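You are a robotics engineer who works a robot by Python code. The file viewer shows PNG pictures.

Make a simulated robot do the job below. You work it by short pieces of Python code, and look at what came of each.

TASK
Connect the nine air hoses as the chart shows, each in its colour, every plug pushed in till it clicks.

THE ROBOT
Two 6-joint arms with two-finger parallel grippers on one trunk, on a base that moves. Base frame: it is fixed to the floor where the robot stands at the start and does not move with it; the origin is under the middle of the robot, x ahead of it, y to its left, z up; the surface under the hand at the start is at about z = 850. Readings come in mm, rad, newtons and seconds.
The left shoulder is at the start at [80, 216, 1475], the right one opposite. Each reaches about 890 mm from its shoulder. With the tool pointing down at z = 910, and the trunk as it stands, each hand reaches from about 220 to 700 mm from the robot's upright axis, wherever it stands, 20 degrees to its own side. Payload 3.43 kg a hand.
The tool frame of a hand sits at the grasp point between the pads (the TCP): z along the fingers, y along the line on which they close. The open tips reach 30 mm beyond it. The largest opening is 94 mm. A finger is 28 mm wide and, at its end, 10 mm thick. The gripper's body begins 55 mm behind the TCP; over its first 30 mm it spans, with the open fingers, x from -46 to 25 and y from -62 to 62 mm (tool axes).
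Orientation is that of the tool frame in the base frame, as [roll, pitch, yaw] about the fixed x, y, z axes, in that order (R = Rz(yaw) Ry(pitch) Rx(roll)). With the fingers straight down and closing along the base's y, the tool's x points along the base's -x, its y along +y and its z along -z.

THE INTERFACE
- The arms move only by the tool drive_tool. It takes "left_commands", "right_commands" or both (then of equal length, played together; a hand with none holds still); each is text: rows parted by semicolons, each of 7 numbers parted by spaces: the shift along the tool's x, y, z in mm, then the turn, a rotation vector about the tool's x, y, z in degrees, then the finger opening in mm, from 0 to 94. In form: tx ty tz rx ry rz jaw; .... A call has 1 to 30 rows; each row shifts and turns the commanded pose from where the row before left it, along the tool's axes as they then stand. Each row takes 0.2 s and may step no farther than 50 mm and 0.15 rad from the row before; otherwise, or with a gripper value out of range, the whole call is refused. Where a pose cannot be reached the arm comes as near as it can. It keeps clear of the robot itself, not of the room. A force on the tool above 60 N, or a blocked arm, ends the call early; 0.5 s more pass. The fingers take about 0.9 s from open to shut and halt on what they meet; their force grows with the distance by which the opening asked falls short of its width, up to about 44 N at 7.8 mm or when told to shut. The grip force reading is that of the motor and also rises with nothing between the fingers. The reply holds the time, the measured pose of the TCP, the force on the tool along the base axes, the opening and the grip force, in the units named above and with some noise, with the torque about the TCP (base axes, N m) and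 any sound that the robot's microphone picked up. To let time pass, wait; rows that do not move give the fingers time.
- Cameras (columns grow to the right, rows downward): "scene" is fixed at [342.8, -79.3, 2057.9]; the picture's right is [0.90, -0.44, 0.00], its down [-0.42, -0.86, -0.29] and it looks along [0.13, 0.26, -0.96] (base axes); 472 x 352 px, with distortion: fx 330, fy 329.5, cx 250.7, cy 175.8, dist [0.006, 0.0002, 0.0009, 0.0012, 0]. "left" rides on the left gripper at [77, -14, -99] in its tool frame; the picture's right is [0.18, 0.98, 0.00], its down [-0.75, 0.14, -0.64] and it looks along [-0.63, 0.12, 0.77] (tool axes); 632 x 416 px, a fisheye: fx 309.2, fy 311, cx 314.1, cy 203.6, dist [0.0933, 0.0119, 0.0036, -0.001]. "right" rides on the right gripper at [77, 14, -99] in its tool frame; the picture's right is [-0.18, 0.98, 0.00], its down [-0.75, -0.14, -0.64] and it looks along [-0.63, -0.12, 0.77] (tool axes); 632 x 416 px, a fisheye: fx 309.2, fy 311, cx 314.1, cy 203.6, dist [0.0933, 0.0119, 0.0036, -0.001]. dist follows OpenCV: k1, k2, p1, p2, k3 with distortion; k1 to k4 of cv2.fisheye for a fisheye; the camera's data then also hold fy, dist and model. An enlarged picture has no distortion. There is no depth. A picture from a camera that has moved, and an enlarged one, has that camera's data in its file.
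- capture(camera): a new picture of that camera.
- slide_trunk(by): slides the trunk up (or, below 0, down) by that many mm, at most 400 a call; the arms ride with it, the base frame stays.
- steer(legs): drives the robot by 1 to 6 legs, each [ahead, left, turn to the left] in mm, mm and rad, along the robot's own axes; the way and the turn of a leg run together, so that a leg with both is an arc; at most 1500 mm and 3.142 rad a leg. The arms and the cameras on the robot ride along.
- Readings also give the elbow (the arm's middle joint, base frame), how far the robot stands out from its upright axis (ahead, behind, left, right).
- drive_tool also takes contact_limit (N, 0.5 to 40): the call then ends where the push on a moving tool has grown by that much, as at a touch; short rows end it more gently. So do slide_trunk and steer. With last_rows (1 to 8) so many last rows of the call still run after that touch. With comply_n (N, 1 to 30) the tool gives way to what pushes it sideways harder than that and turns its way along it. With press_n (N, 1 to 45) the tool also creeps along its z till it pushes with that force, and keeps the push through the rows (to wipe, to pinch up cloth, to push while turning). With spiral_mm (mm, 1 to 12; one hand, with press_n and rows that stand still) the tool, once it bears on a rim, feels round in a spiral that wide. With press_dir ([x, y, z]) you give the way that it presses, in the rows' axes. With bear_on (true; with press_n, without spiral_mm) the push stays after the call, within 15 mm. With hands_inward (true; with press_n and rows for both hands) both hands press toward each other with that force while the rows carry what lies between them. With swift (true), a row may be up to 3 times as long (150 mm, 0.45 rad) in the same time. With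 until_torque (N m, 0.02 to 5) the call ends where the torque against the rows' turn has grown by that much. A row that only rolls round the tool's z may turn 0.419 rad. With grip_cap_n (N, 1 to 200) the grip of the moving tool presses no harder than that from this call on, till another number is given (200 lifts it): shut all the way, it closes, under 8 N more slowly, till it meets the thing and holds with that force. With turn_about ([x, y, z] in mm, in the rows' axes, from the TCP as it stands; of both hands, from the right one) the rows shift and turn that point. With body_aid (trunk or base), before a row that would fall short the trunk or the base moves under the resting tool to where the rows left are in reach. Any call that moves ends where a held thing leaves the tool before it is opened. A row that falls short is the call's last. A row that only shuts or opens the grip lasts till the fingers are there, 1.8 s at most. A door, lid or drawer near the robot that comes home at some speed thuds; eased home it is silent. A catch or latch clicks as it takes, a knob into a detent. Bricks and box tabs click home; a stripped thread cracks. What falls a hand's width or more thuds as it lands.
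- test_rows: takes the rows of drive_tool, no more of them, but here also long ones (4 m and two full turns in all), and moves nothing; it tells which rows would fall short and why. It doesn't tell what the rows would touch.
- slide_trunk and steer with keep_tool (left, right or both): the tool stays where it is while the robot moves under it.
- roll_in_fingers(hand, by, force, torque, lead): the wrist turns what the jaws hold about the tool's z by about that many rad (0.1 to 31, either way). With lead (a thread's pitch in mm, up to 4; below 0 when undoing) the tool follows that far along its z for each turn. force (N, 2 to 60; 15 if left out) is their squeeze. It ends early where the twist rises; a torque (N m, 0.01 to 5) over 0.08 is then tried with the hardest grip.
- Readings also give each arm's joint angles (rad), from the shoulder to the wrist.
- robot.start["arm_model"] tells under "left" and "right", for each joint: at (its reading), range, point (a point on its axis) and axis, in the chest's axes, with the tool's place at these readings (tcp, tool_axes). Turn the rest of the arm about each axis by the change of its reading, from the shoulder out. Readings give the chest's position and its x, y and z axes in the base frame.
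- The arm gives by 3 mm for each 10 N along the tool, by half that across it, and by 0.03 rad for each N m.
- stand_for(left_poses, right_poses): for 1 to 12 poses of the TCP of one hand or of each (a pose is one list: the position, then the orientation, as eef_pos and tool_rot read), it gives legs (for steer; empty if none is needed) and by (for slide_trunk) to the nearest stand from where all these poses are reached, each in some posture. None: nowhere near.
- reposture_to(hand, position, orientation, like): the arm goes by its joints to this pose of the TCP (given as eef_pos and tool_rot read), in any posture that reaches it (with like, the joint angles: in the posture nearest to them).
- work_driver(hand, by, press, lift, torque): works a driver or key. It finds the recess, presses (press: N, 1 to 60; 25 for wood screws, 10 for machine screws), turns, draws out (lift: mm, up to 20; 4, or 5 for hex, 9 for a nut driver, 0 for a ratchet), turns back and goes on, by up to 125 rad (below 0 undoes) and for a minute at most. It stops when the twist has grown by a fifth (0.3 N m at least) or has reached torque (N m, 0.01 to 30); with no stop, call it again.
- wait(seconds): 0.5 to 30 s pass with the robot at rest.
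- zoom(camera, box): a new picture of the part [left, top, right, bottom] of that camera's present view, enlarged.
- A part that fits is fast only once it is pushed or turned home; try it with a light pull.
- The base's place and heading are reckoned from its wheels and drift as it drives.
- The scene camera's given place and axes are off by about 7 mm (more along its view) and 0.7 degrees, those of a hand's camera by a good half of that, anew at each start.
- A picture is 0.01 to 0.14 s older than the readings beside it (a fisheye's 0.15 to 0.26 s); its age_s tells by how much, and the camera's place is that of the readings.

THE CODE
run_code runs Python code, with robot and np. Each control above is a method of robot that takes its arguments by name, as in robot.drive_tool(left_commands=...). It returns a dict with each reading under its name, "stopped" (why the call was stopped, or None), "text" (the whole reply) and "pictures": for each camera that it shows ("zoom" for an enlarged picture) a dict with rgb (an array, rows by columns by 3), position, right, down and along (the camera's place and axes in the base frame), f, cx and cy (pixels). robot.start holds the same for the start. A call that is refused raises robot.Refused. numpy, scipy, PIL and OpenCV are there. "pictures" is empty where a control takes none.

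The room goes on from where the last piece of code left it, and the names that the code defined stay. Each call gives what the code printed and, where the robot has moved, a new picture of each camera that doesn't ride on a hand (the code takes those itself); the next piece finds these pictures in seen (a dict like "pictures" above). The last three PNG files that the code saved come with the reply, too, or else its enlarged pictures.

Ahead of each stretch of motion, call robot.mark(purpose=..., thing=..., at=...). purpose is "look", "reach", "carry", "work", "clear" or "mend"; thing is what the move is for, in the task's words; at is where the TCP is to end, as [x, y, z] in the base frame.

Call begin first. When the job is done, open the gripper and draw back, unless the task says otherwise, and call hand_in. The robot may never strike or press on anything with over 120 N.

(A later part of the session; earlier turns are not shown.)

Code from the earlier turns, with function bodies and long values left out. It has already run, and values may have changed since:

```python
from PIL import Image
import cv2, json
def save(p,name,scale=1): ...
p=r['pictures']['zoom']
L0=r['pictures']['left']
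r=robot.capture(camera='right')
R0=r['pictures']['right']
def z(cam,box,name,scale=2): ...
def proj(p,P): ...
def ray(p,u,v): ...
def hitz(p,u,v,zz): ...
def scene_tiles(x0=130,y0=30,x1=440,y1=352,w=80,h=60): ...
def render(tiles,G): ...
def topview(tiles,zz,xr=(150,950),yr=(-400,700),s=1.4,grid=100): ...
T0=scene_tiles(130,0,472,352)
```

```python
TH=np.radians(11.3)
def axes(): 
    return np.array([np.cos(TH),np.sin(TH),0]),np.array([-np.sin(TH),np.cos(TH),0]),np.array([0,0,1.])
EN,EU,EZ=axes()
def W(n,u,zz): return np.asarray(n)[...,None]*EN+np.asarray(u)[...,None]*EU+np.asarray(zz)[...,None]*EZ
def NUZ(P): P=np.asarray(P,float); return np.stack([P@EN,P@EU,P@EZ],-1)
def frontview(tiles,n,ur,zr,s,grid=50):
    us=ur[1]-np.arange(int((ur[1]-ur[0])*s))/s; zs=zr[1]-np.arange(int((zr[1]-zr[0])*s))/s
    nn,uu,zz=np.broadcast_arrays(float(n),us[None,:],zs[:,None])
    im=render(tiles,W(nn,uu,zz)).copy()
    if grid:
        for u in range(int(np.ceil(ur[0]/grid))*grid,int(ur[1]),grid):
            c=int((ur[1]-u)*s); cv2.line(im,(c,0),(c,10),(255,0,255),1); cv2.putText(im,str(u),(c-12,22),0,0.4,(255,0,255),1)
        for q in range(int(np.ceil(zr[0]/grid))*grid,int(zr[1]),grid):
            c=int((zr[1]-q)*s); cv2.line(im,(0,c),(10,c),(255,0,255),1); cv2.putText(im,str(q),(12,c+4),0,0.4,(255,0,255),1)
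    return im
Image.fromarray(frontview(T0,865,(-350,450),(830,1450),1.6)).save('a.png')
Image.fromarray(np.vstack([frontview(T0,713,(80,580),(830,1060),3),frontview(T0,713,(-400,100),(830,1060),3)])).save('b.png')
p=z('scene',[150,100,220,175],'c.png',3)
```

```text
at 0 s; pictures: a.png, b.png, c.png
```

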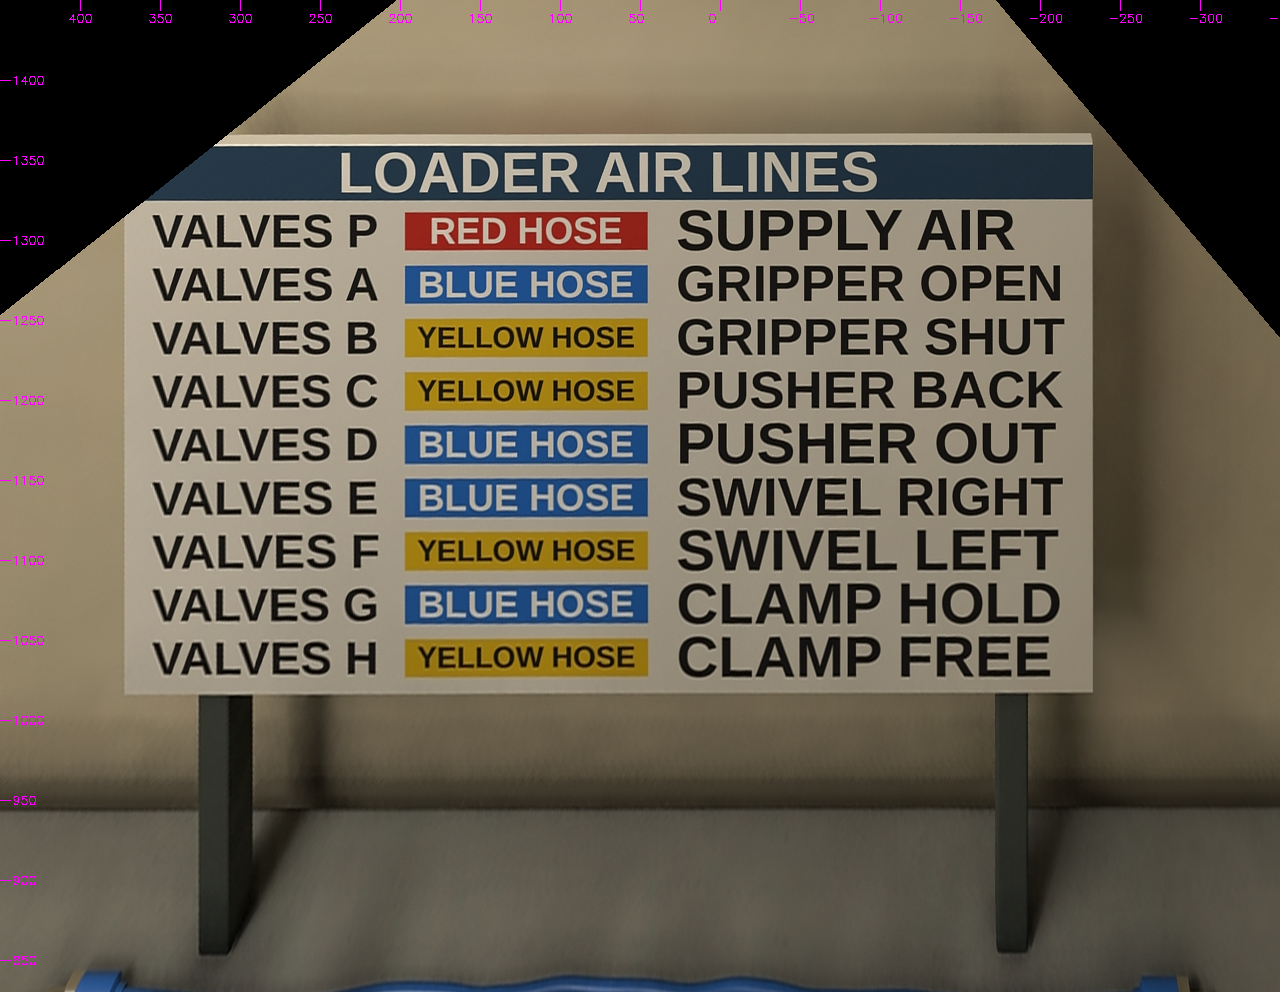

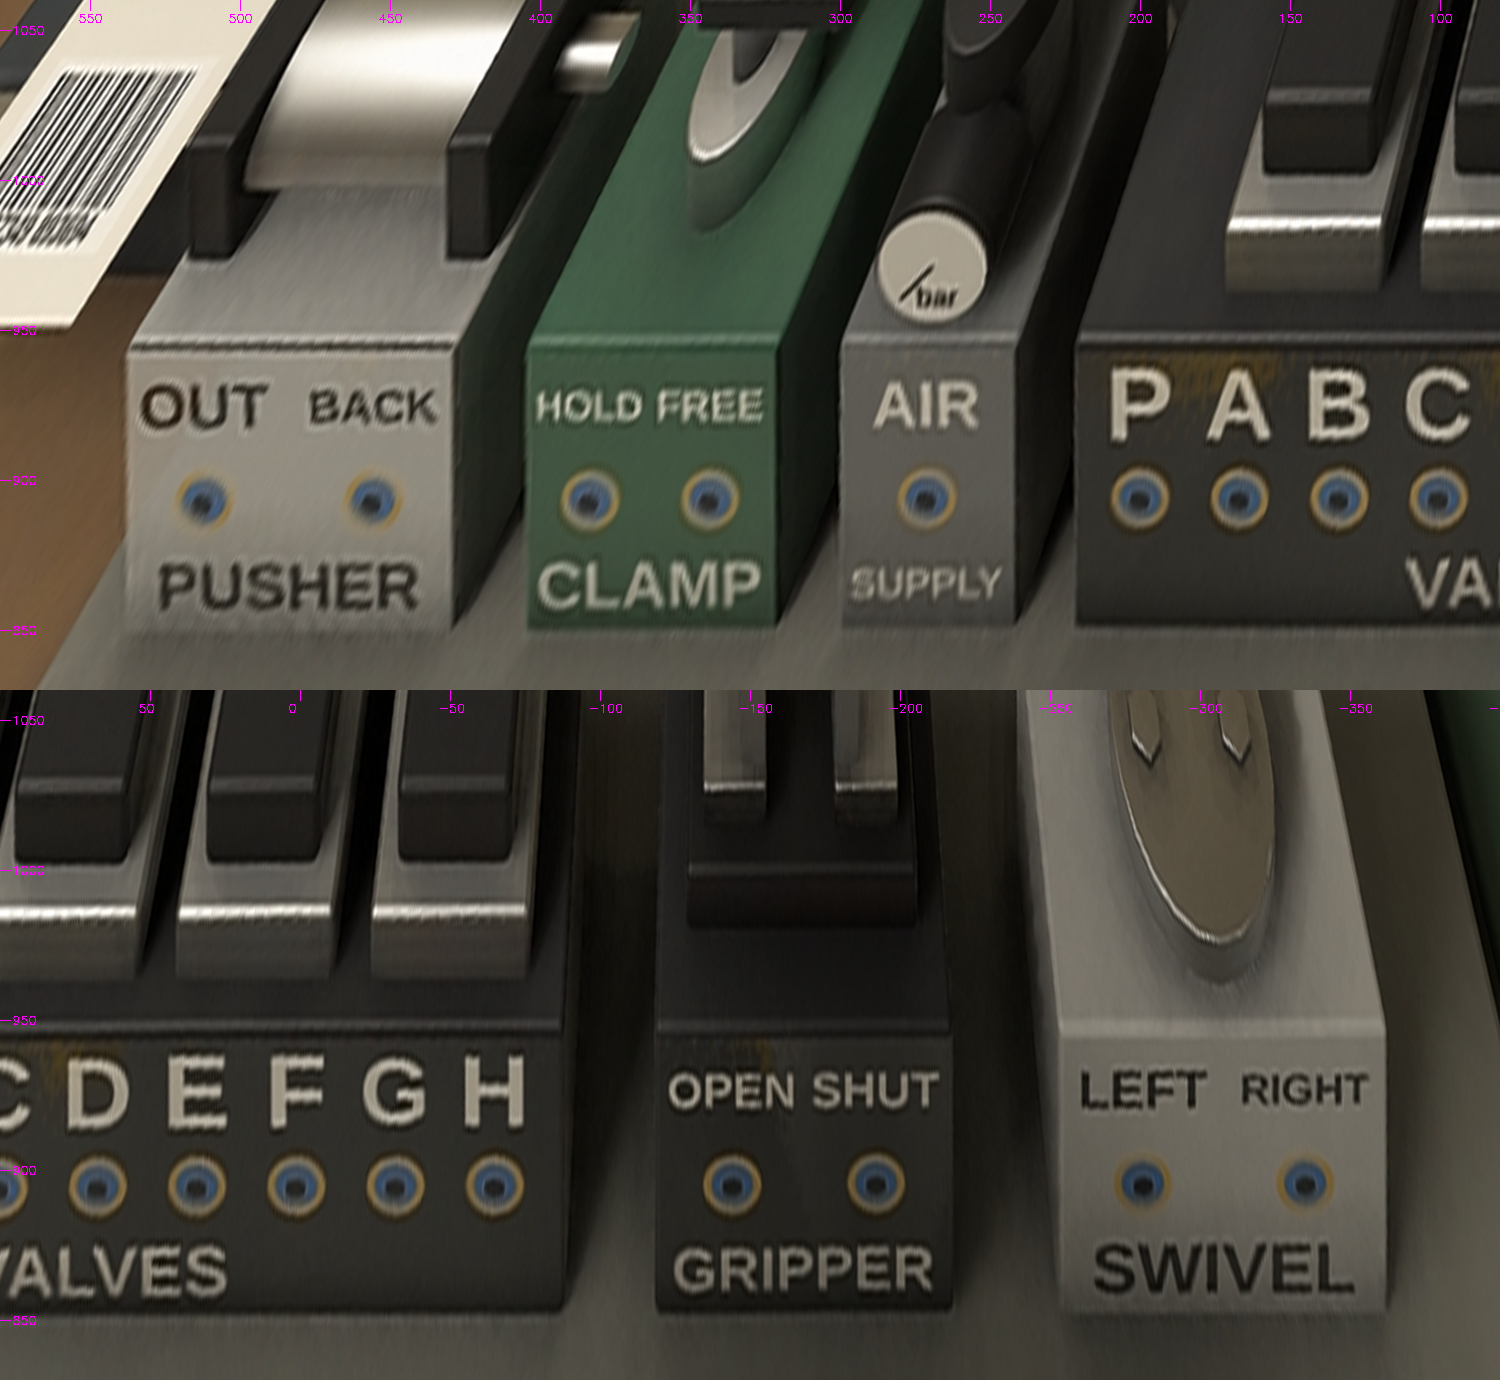

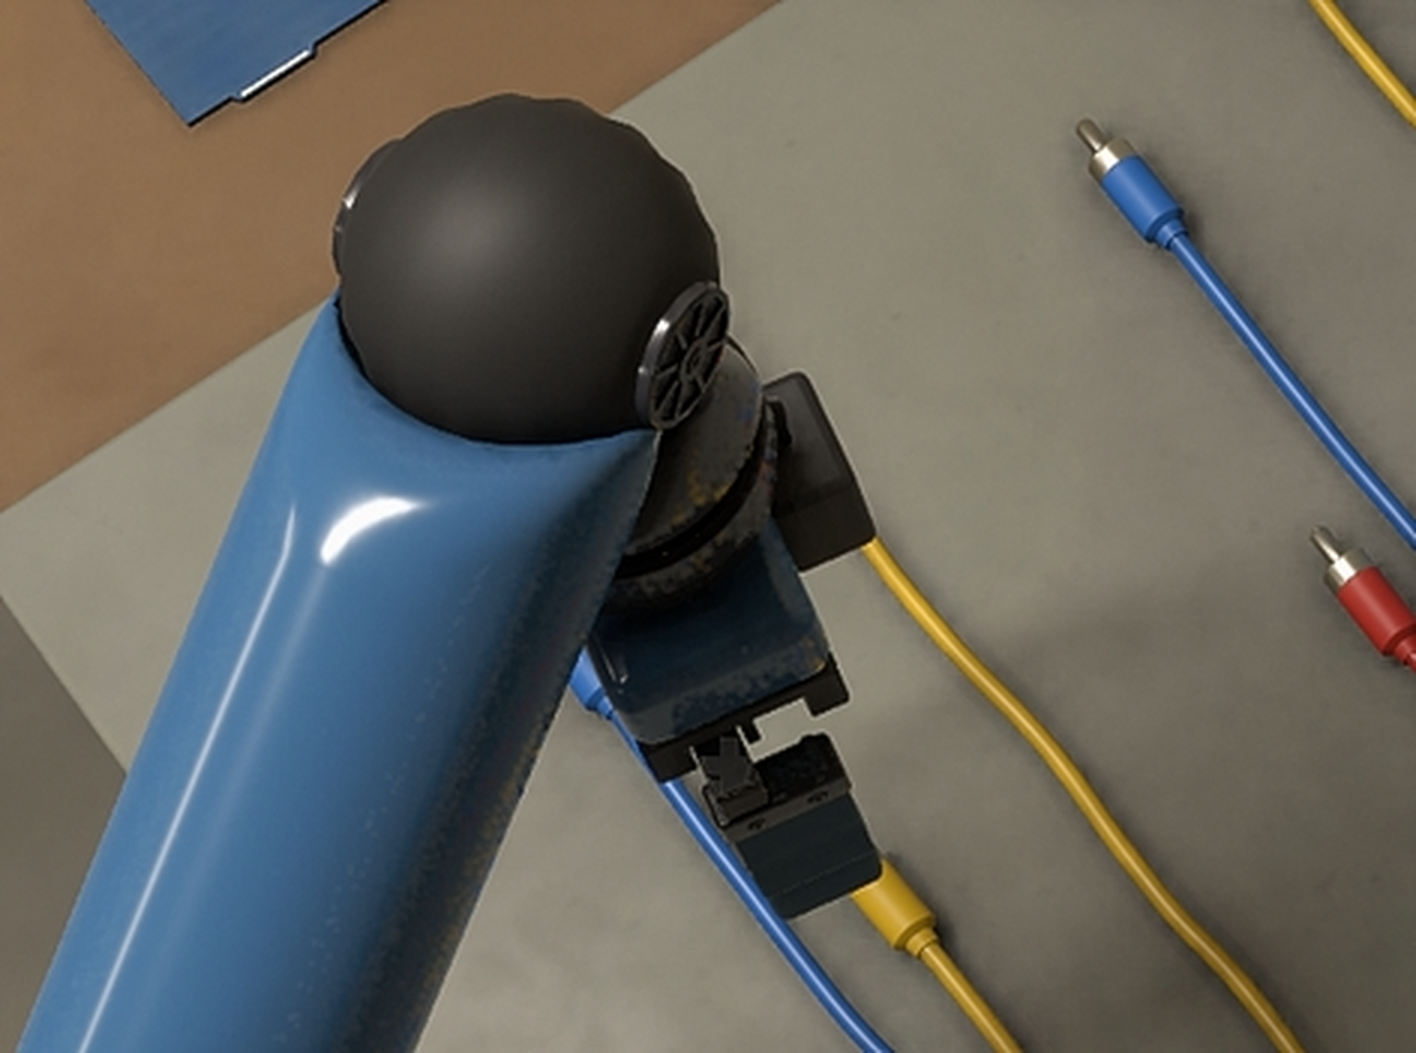

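```python
def tview(tiles,zz,nr=(250,960),ur=(-460,620),s=1.4,grid=50):
    ns=nr[1]-np.arange(int((nr[1]-nr[0])*s))/s; us=ur[1]-np.arange(int((ur[1]-ur[0])*s))/s
    nn,uu,z_=np.broadcast_arrays(ns[:,None],us[None,:],float(zz))
    im=render(tiles,W(nn,uu,z_)).copy()
    if grid:
        c=(255,255,255)
        for x in range(int(np.ceil(nr[0]/grid))*grid,int(nr[1]),grid):
            v=int(round((nr[1]-x)*s)); cv2.line(im,(0,v),(8,v),c,1); cv2.putText(im,str(x),(10,v+4),0,0.4,c,1)
            for y in range(int(np.ceil(ur[0]/grid))*grid,int(ur[1]),grid):
                u=int(round((ur[1]-y)*s)); cv2.drawMarker(im,(u,v),c,cv2.MARKER_CROSS,5,1)
        for y in range(int(np.ceil(ur[0]/grid))*grid,int(ur[1]),grid):
            u=int(round((ur[1]-y)*s)); cv2.line(im,(u,0),(u,8),c,1); cv2.putText(im,str(y),(u-12,20),0,0.4,c,1)
    return im
Image.fromarray(np.vstack([tview(T0,947,(660,880),(100,620),2.8),tview(T0,947,(660,880),(-400,120),2.8)])).save('a.png')
Image.fromarray(tview(T0,858)).save('b.png')
from scipy.spatial.transform import Rotation as Rot
def pose(r,h): return np.array(r[h+'_eef_pos'],float),Rot.from_euler('xyz',r[h+'_tool_rot']).as_matrix()
def toolplane(pics,P,R,y,xr=(-40,40),zr=(-70,45),s=7):
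    xs=xr[0]+np.arange(int((xr[1]-xr[0])*s))/s; zs=zr[0]+np.arange(int((zr[1]-zr[0])*s))/s
    G=np.stack(np.broadcast_arrays(xs[None,:],float(y),zs[:,None]),-1)@R.T+P
    im=render(pics,G).copy()
    for x in range(xr[0],xr[1],10):
        for q in range(zr[0],zr[1],10):
            cv2.drawMarker(im,(int((x-xr[0])*s),int((q-zr[0])*s)),(255,0,0) if x==0 or q==0 else (255,255,255),cv2.MARKER_CROSS,5,1)
    return im
ims=[]
for h,pp in(('left',L0),('right',R0)):
    P,R=pose(robot.start,h)
    zs=[robot.zoom(camera=h,box=b)['pictures']['zoom'] for b in([60,90,290,300],[370,90,600,320])]
    for zp,y in zip(zs,(-47,47)):
        im=toolplane([zp],P,R,y,xr=(-30,30),s=6.5); ims.append((255*(im/255.)**0.6).astype(np.uint8))
Image.fromarray(np.hstack(ims)).save('c.png')
```

```text
at 0 s; pictures: a.png, b.png, c.png
```

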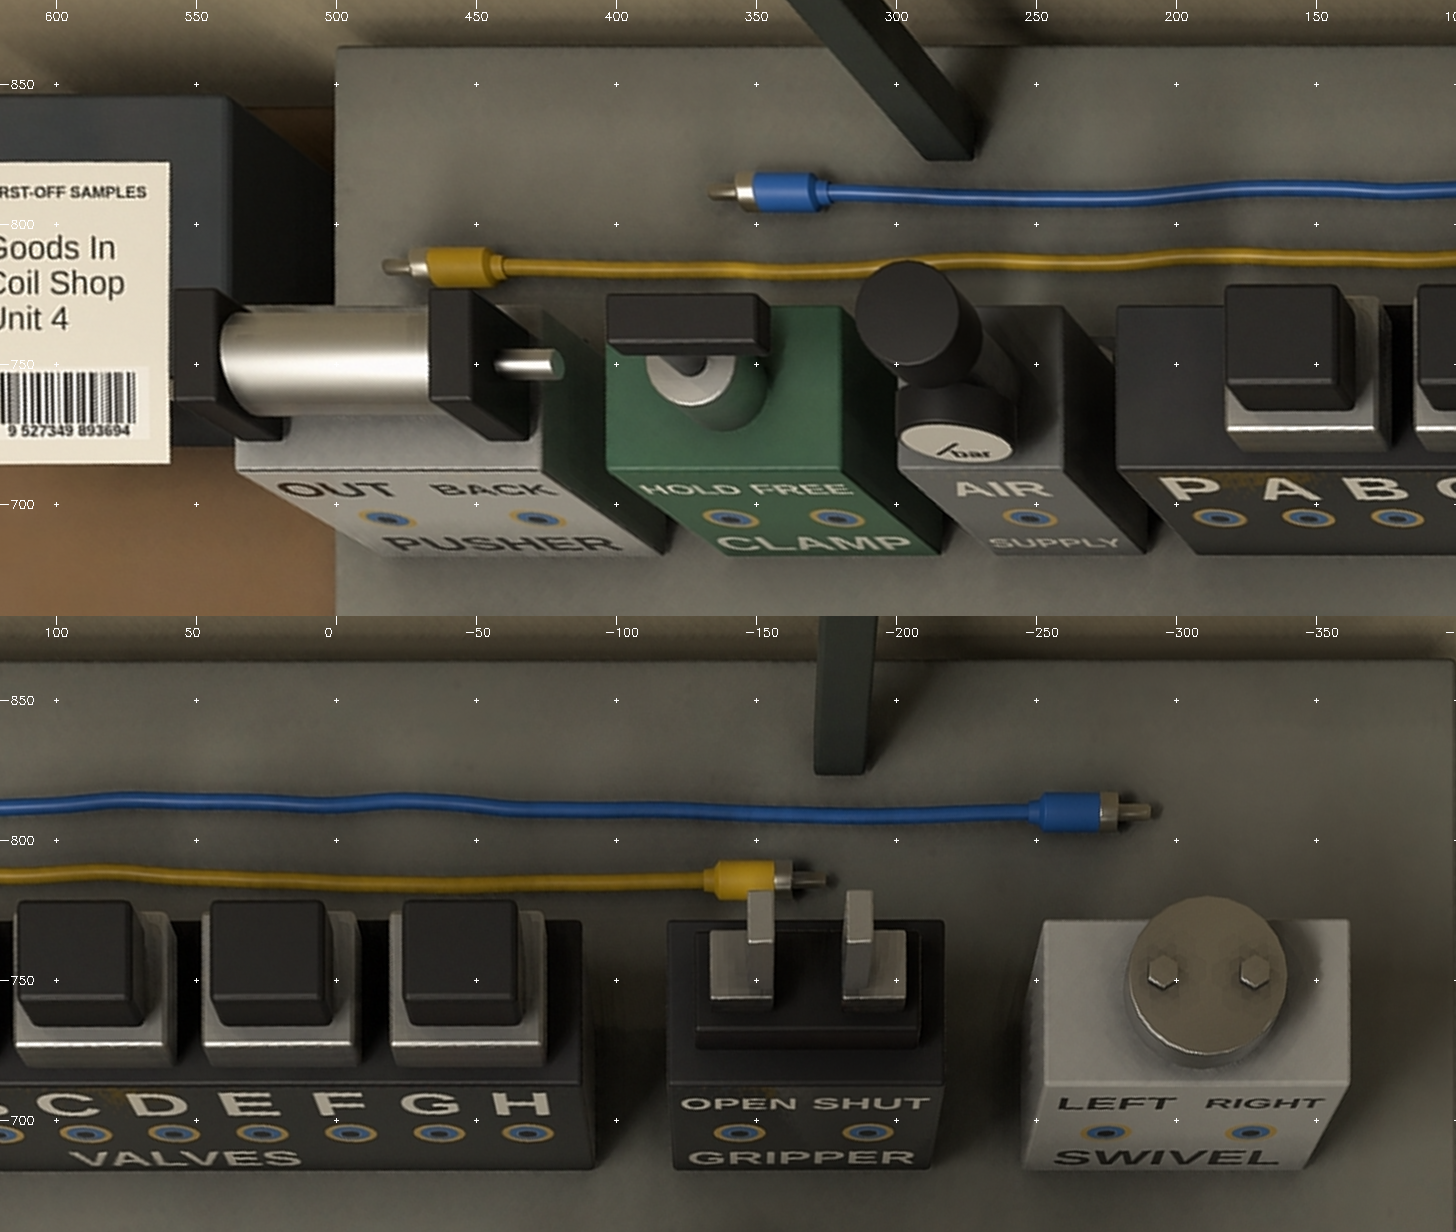

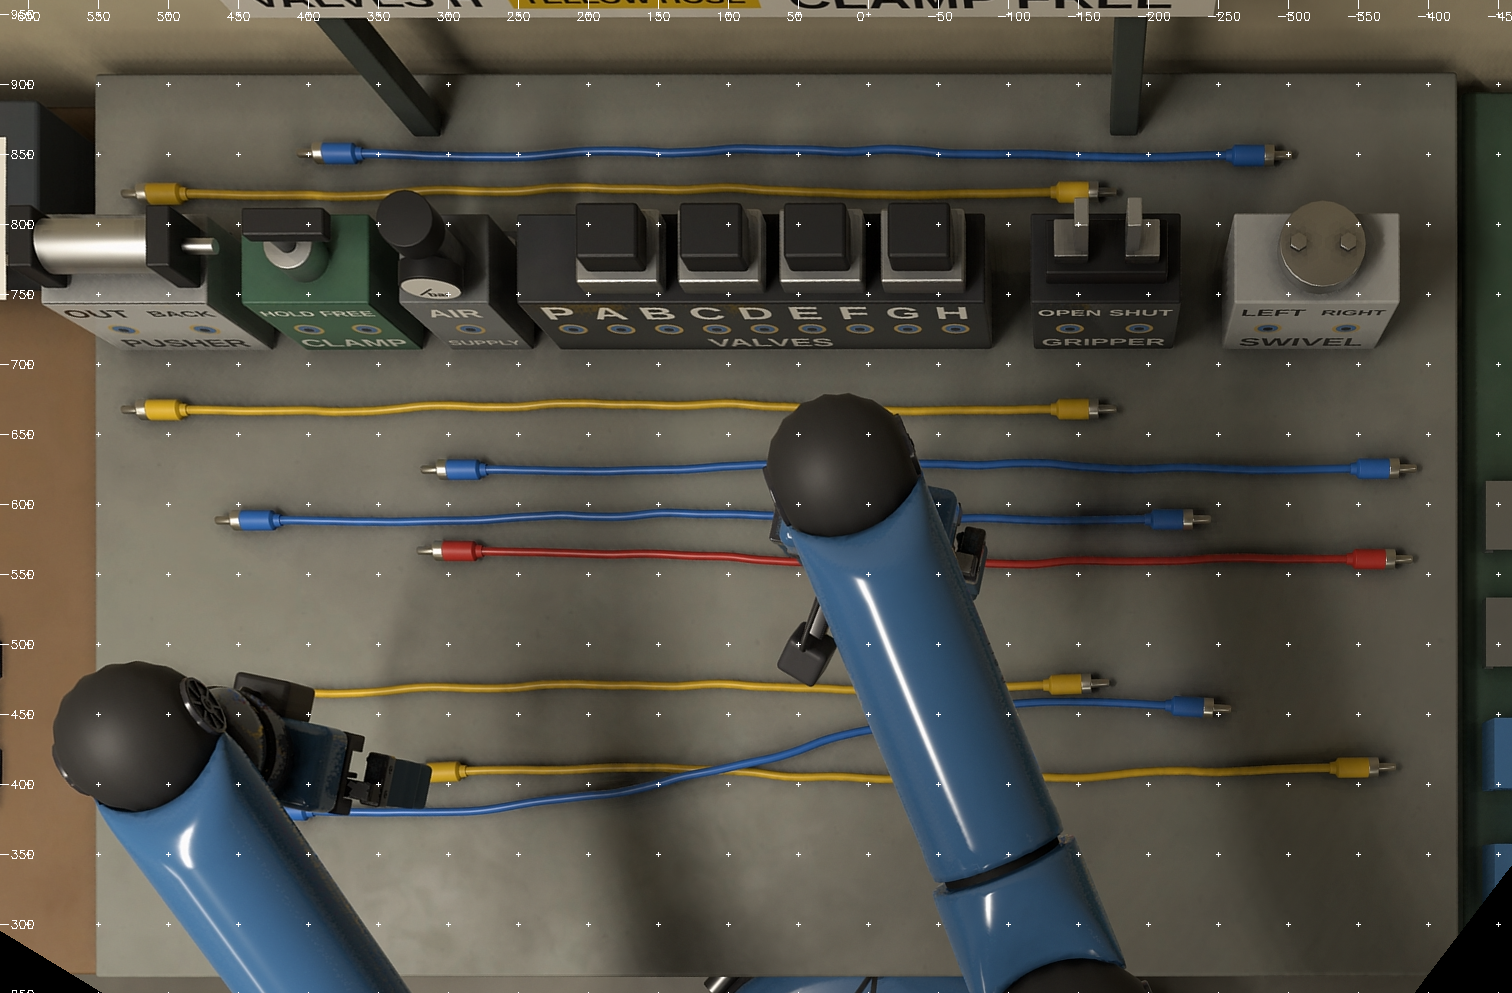

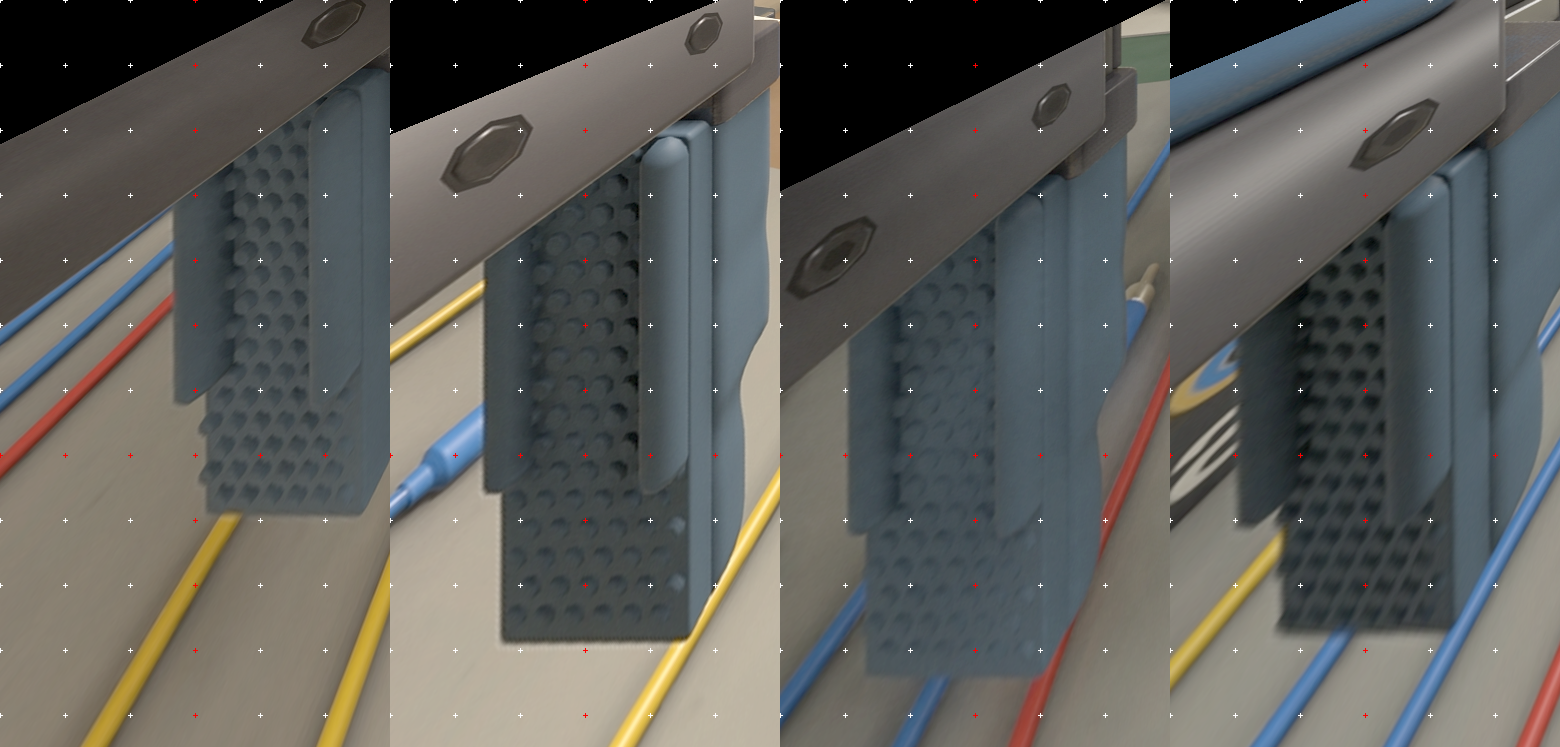

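```python
p=z('scene',[0,120,300,352],'a.png',3)
p=z('scene',[90,200,260,352],'b.png',3)
p=z('scene',[235,160,315,235],'c.png',3)
print(robot.start['text'])
```

```text
clock: 0.0
left_eef_pos: [323.7, 399.4, 1000.1]
left_tool_rot: [-3.141, -0.001, -3.14]
left_ft_force: [0.3, 0.1, 0.4]
left_wrist_torque: [0.04, 0.02, 0.0]
left_gripper_width: 94.3
left_grip_force: 0.0
left_joint angles: [0.649, -0.105, 0.0, 2.091, 0.0, -1.986, -0.648]
left_elbow: [80.7, 217.0, 1112.5]
right_eef_pos: [525.8, 78.0, 999.7]
right_tool_rot: [3.141, 0.001, 3.14]
right_ft_force: [-0.3, -0.3, -0.1]
right_wrist_torque: [0.01, 0.03, 0.0]
right_gripper_width: 93.9
right_grip_force: 0.0
right_joint angles: [-0.581, 0.527, 0.0, 1.236, 0.0, -1.763, 0.581]
right_elbow: [259.0, -99.7, 1182.0]
trunk travel left (down, up): [-806.0, 34.0]
robot x, y, heading: [0.8, 0.2, 0.006]
stands out: [578.0, 332.0, 462.0, 312.0]
chest position: [0.2, 0.3, 1475.1]
chest axes: [[1.0, 0.0, -0.0002], [0.0, 1.0, -0.0001], [0.0002, 0.0001, 1.0]]
at 0 s; pictures: a.png, b.png, c.png
```

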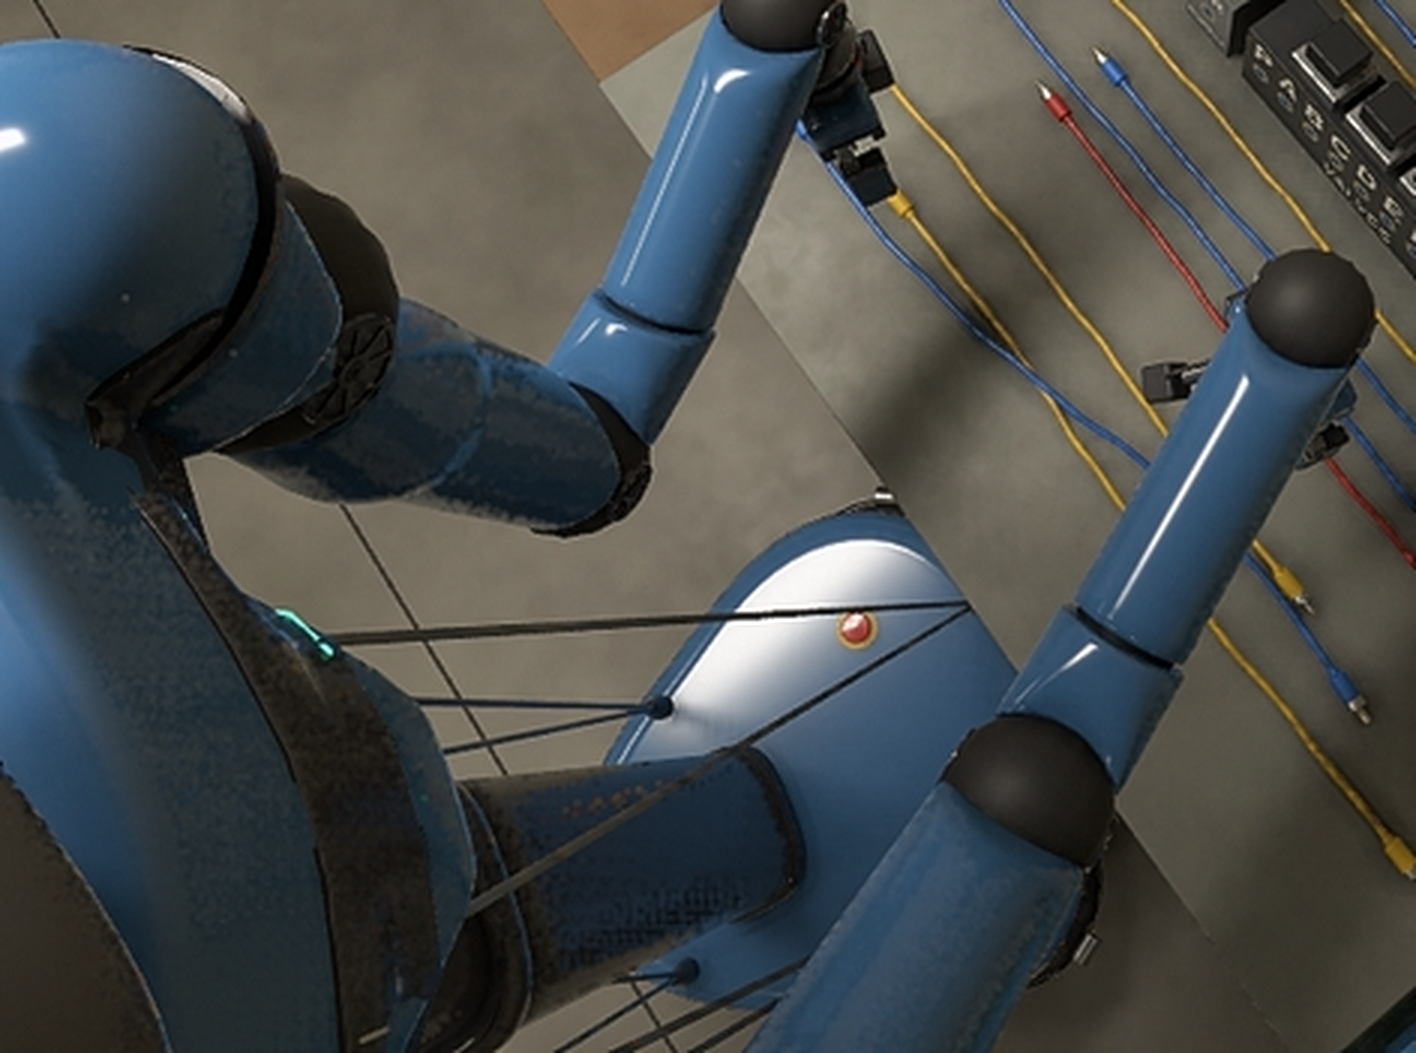

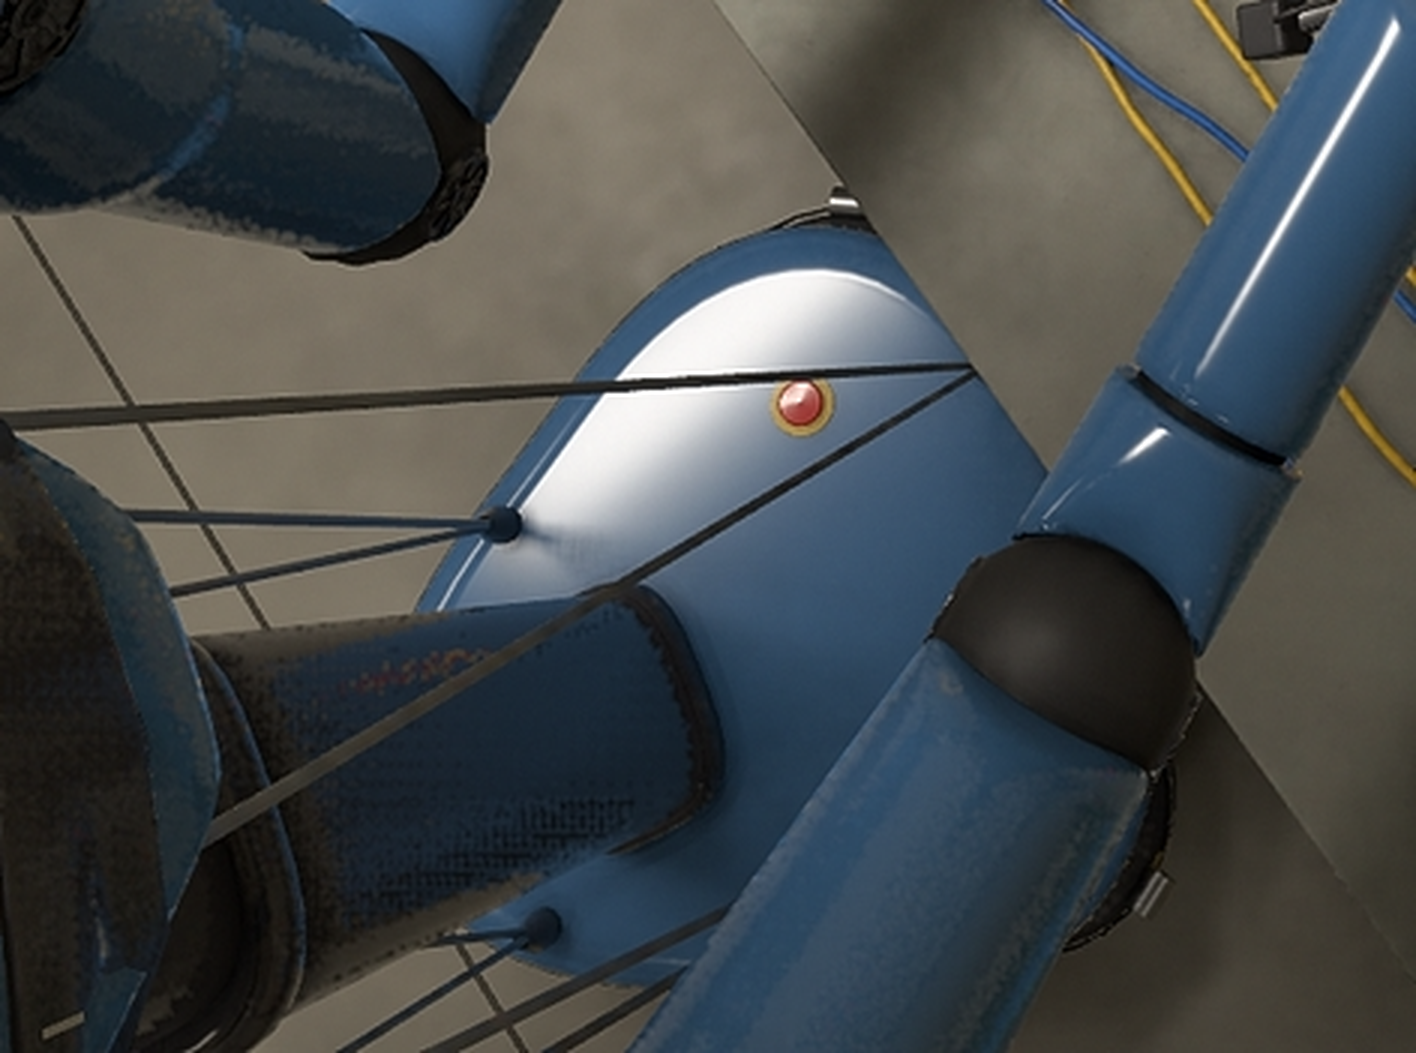

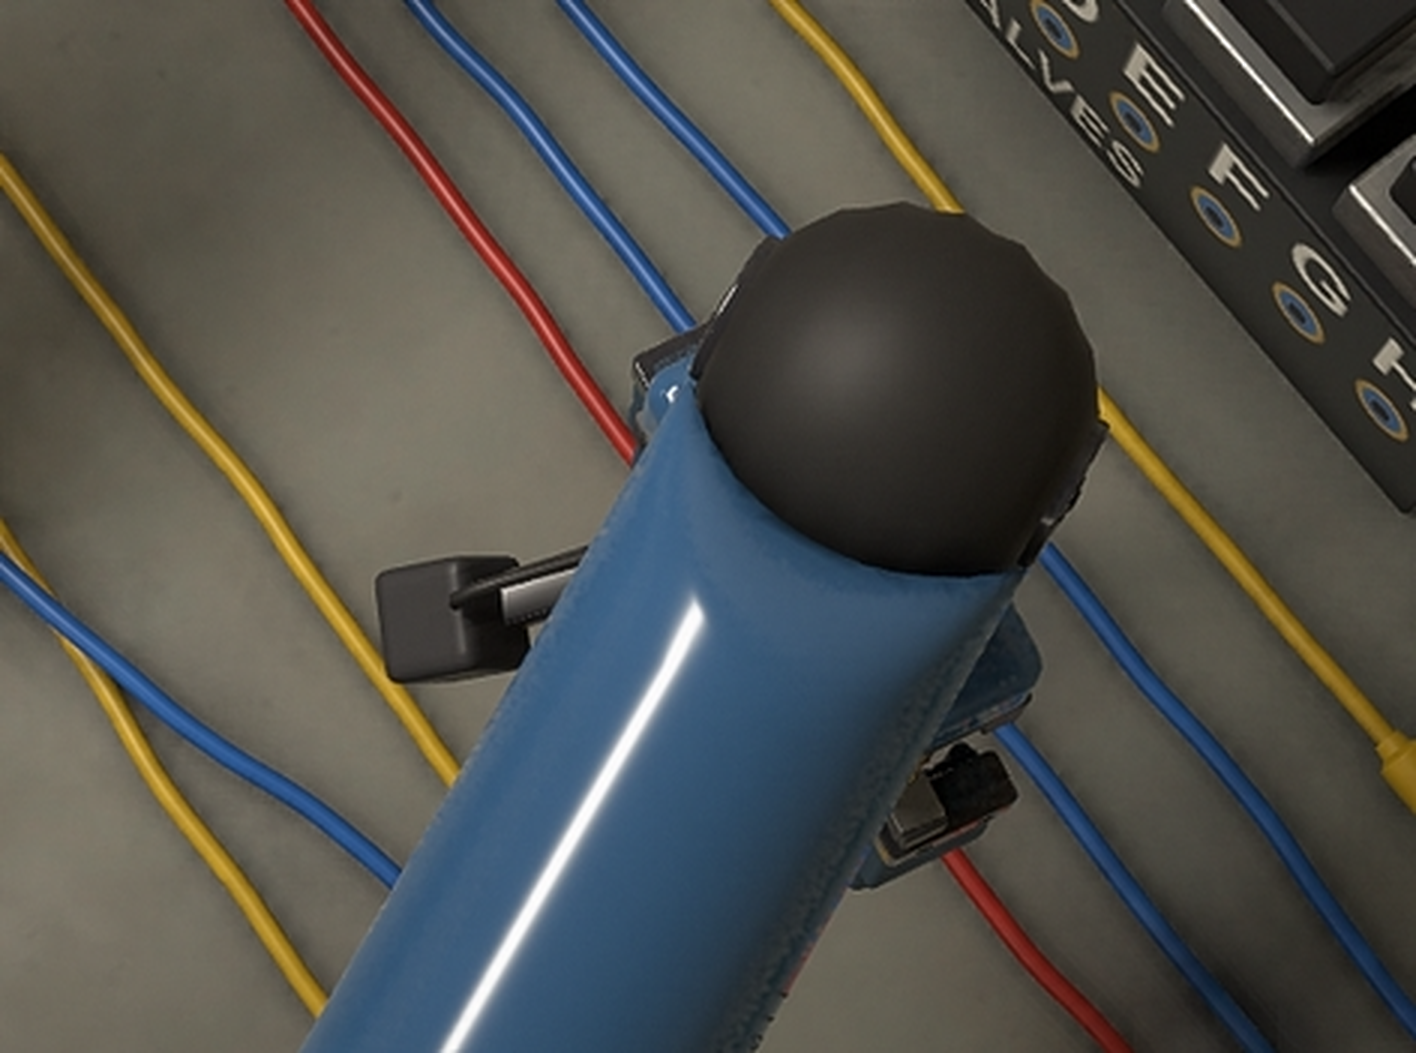

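```python
AM=robot.start['arm_model']
JI=[0,1,3,4,5,6]
def rotv(a,t):
    a=np.asarray(a,float); a=a/np.linalg.norm(a); K=np.array([[0,-a[2],a[1]],[a[2],0,-a[0]],[-a[1],a[0],0]])
    return np.eye(3)+np.sin(t)*K+(1-np.cos(t))*K@K
def fk(h,q):
    m=AM[h]; R=np.eye(3); t=np.zeros(3); pts=[]; axs=[]
    for k,j in enumerate(JI):
        p=np.array(m['point'][j]); a=np.array(m['axis'][j])
        pts.append(R@p+t); axs.append(R@a)
        Rj=rotv(a,q[k]-m['at'][j]); t=t+R@(p-Rj@p); R=R@Rj
    return R@np.array(m['tcp'])+t, R@np.array(m['tool_axes']).T, np.array(pts), np.array(axs)
def lim(h): return np.array([AM[h]['range'][j] for j in JI])
def ik(h,P,R,q0,it=60):
    q=np.array(q0,float); L=lim(h)
    for _ in range(it):
        p,r,pts,axs=fk(h,q); e=np.r_[(P-p)/300,Rot.from_matrix(R@r.T).as_rotvec()]
        if np.linalg.norm(e)<1e-4: break
        J=np.vstack([np.cross(axs,p-pts).T/300,axs.T])
        dq=J.T@np.linalg.solve(J@J.T+1e-4*np.eye(6),e); dq*=min(1,0.3/np.abs(dq).max())
        q=np.clip(q+dq,L[:,0],L[:,1])
    p,r,pts,axs=fk(h,q)
    return q,np.linalg.norm(P-p),np.linalg.norm(Rot.from_matrix(R@r.T).as_rotvec()),pts
def qof(r,h): return np.array(r[h+'_joint angles'])[JI]
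def boxlines(im,p,P,R,b,col,sc):
    xs,ys,zs=b
    C=np.array([[x,y,q] for x in xs for y in ys for q in zs],float)
    for i in range(8):
        for j in range(i+1,8):
            if bin(i^j).count('1')==1:
                pts=proj(p,np.linspace(C[i],C[j],12)@R.T+P)*sc+(sc-1)/2
                cv2.polylines(im,[pts.astype(np.int32)],False,col,1)
out=[]
for h,box in(('left',[160,110,220,170]),('right',[245,175,305,235])):
    p=robot.zoom(camera='scene',box=box)['pictures']['zoom']; sc=2
    im=cv2.resize((255*(p['rgb']/255.)**0.6).astype(np.uint8),None,fx=sc,fy=sc,interpolation=cv2.INTER_CUBIC)
    P,R=pose(robot.start,h)
    boxlines(im,p,P,R,((-14,14),(-57,-47),(0,30)),(255,0,0),sc)
    boxlines(im,p,P,R,((-14,14),(-62,-47),(-55,0)),(255,0,0),sc)
    boxlines(im,p,P,R,((-25,25),(-55,55),(-75,-60)),(0,255,0),sc)
    boxlines(im,p,P,R,((-46,-25),(-25,25),(-115,-65)),(255,255,0),sc)
    wc=P+R@np.array([0,0,-205]); c=proj(p,wc)*sc; rr=42*p['f']*sc/np.linalg.norm(wc-p['position'])
    cv2.circle(im,(int(c[0]),int(c[1])),int(rr),(0,255,255),1)
    cc=P+R@np.array([77,-14 if h=='left' else 14,-99]); c=proj(p,cc)*sc; cv2.circle(im,(int(c[0]),int(c[1])),4,(255,0,255),1)
    out.append(im)
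Image.fromarray(np.hstack(out)).save('a.png')
for h in('left','right'):
    print(fk(h,qof(robot.start,h))[0]+robot.start['chest position'])
# hand body in own camera
P,R=pose(robot.start,'left'); im=cv2.resize(L0['rgb'],None,fx=2,fy=2)
boxlines(im,L0,P,R,((-14,14),(-57,-47),(0,30)),(255,0,0),2);boxlines(im,L0,P,R,((-14,14),(47,57),(0,30)),(255,0,0),2)
boxlines(im,L0,P,R,((-25,25),(-50,50),(-75,-60)),(0,255,0),2)
Image.fromarray(im).save('b.png')
```

```text
[ 322.44077164  399.80093936 1000.33791127]
[ 525.57260113   77.17982823 1000.13171666]
at 0 s; pictures: a.png, b.png
```

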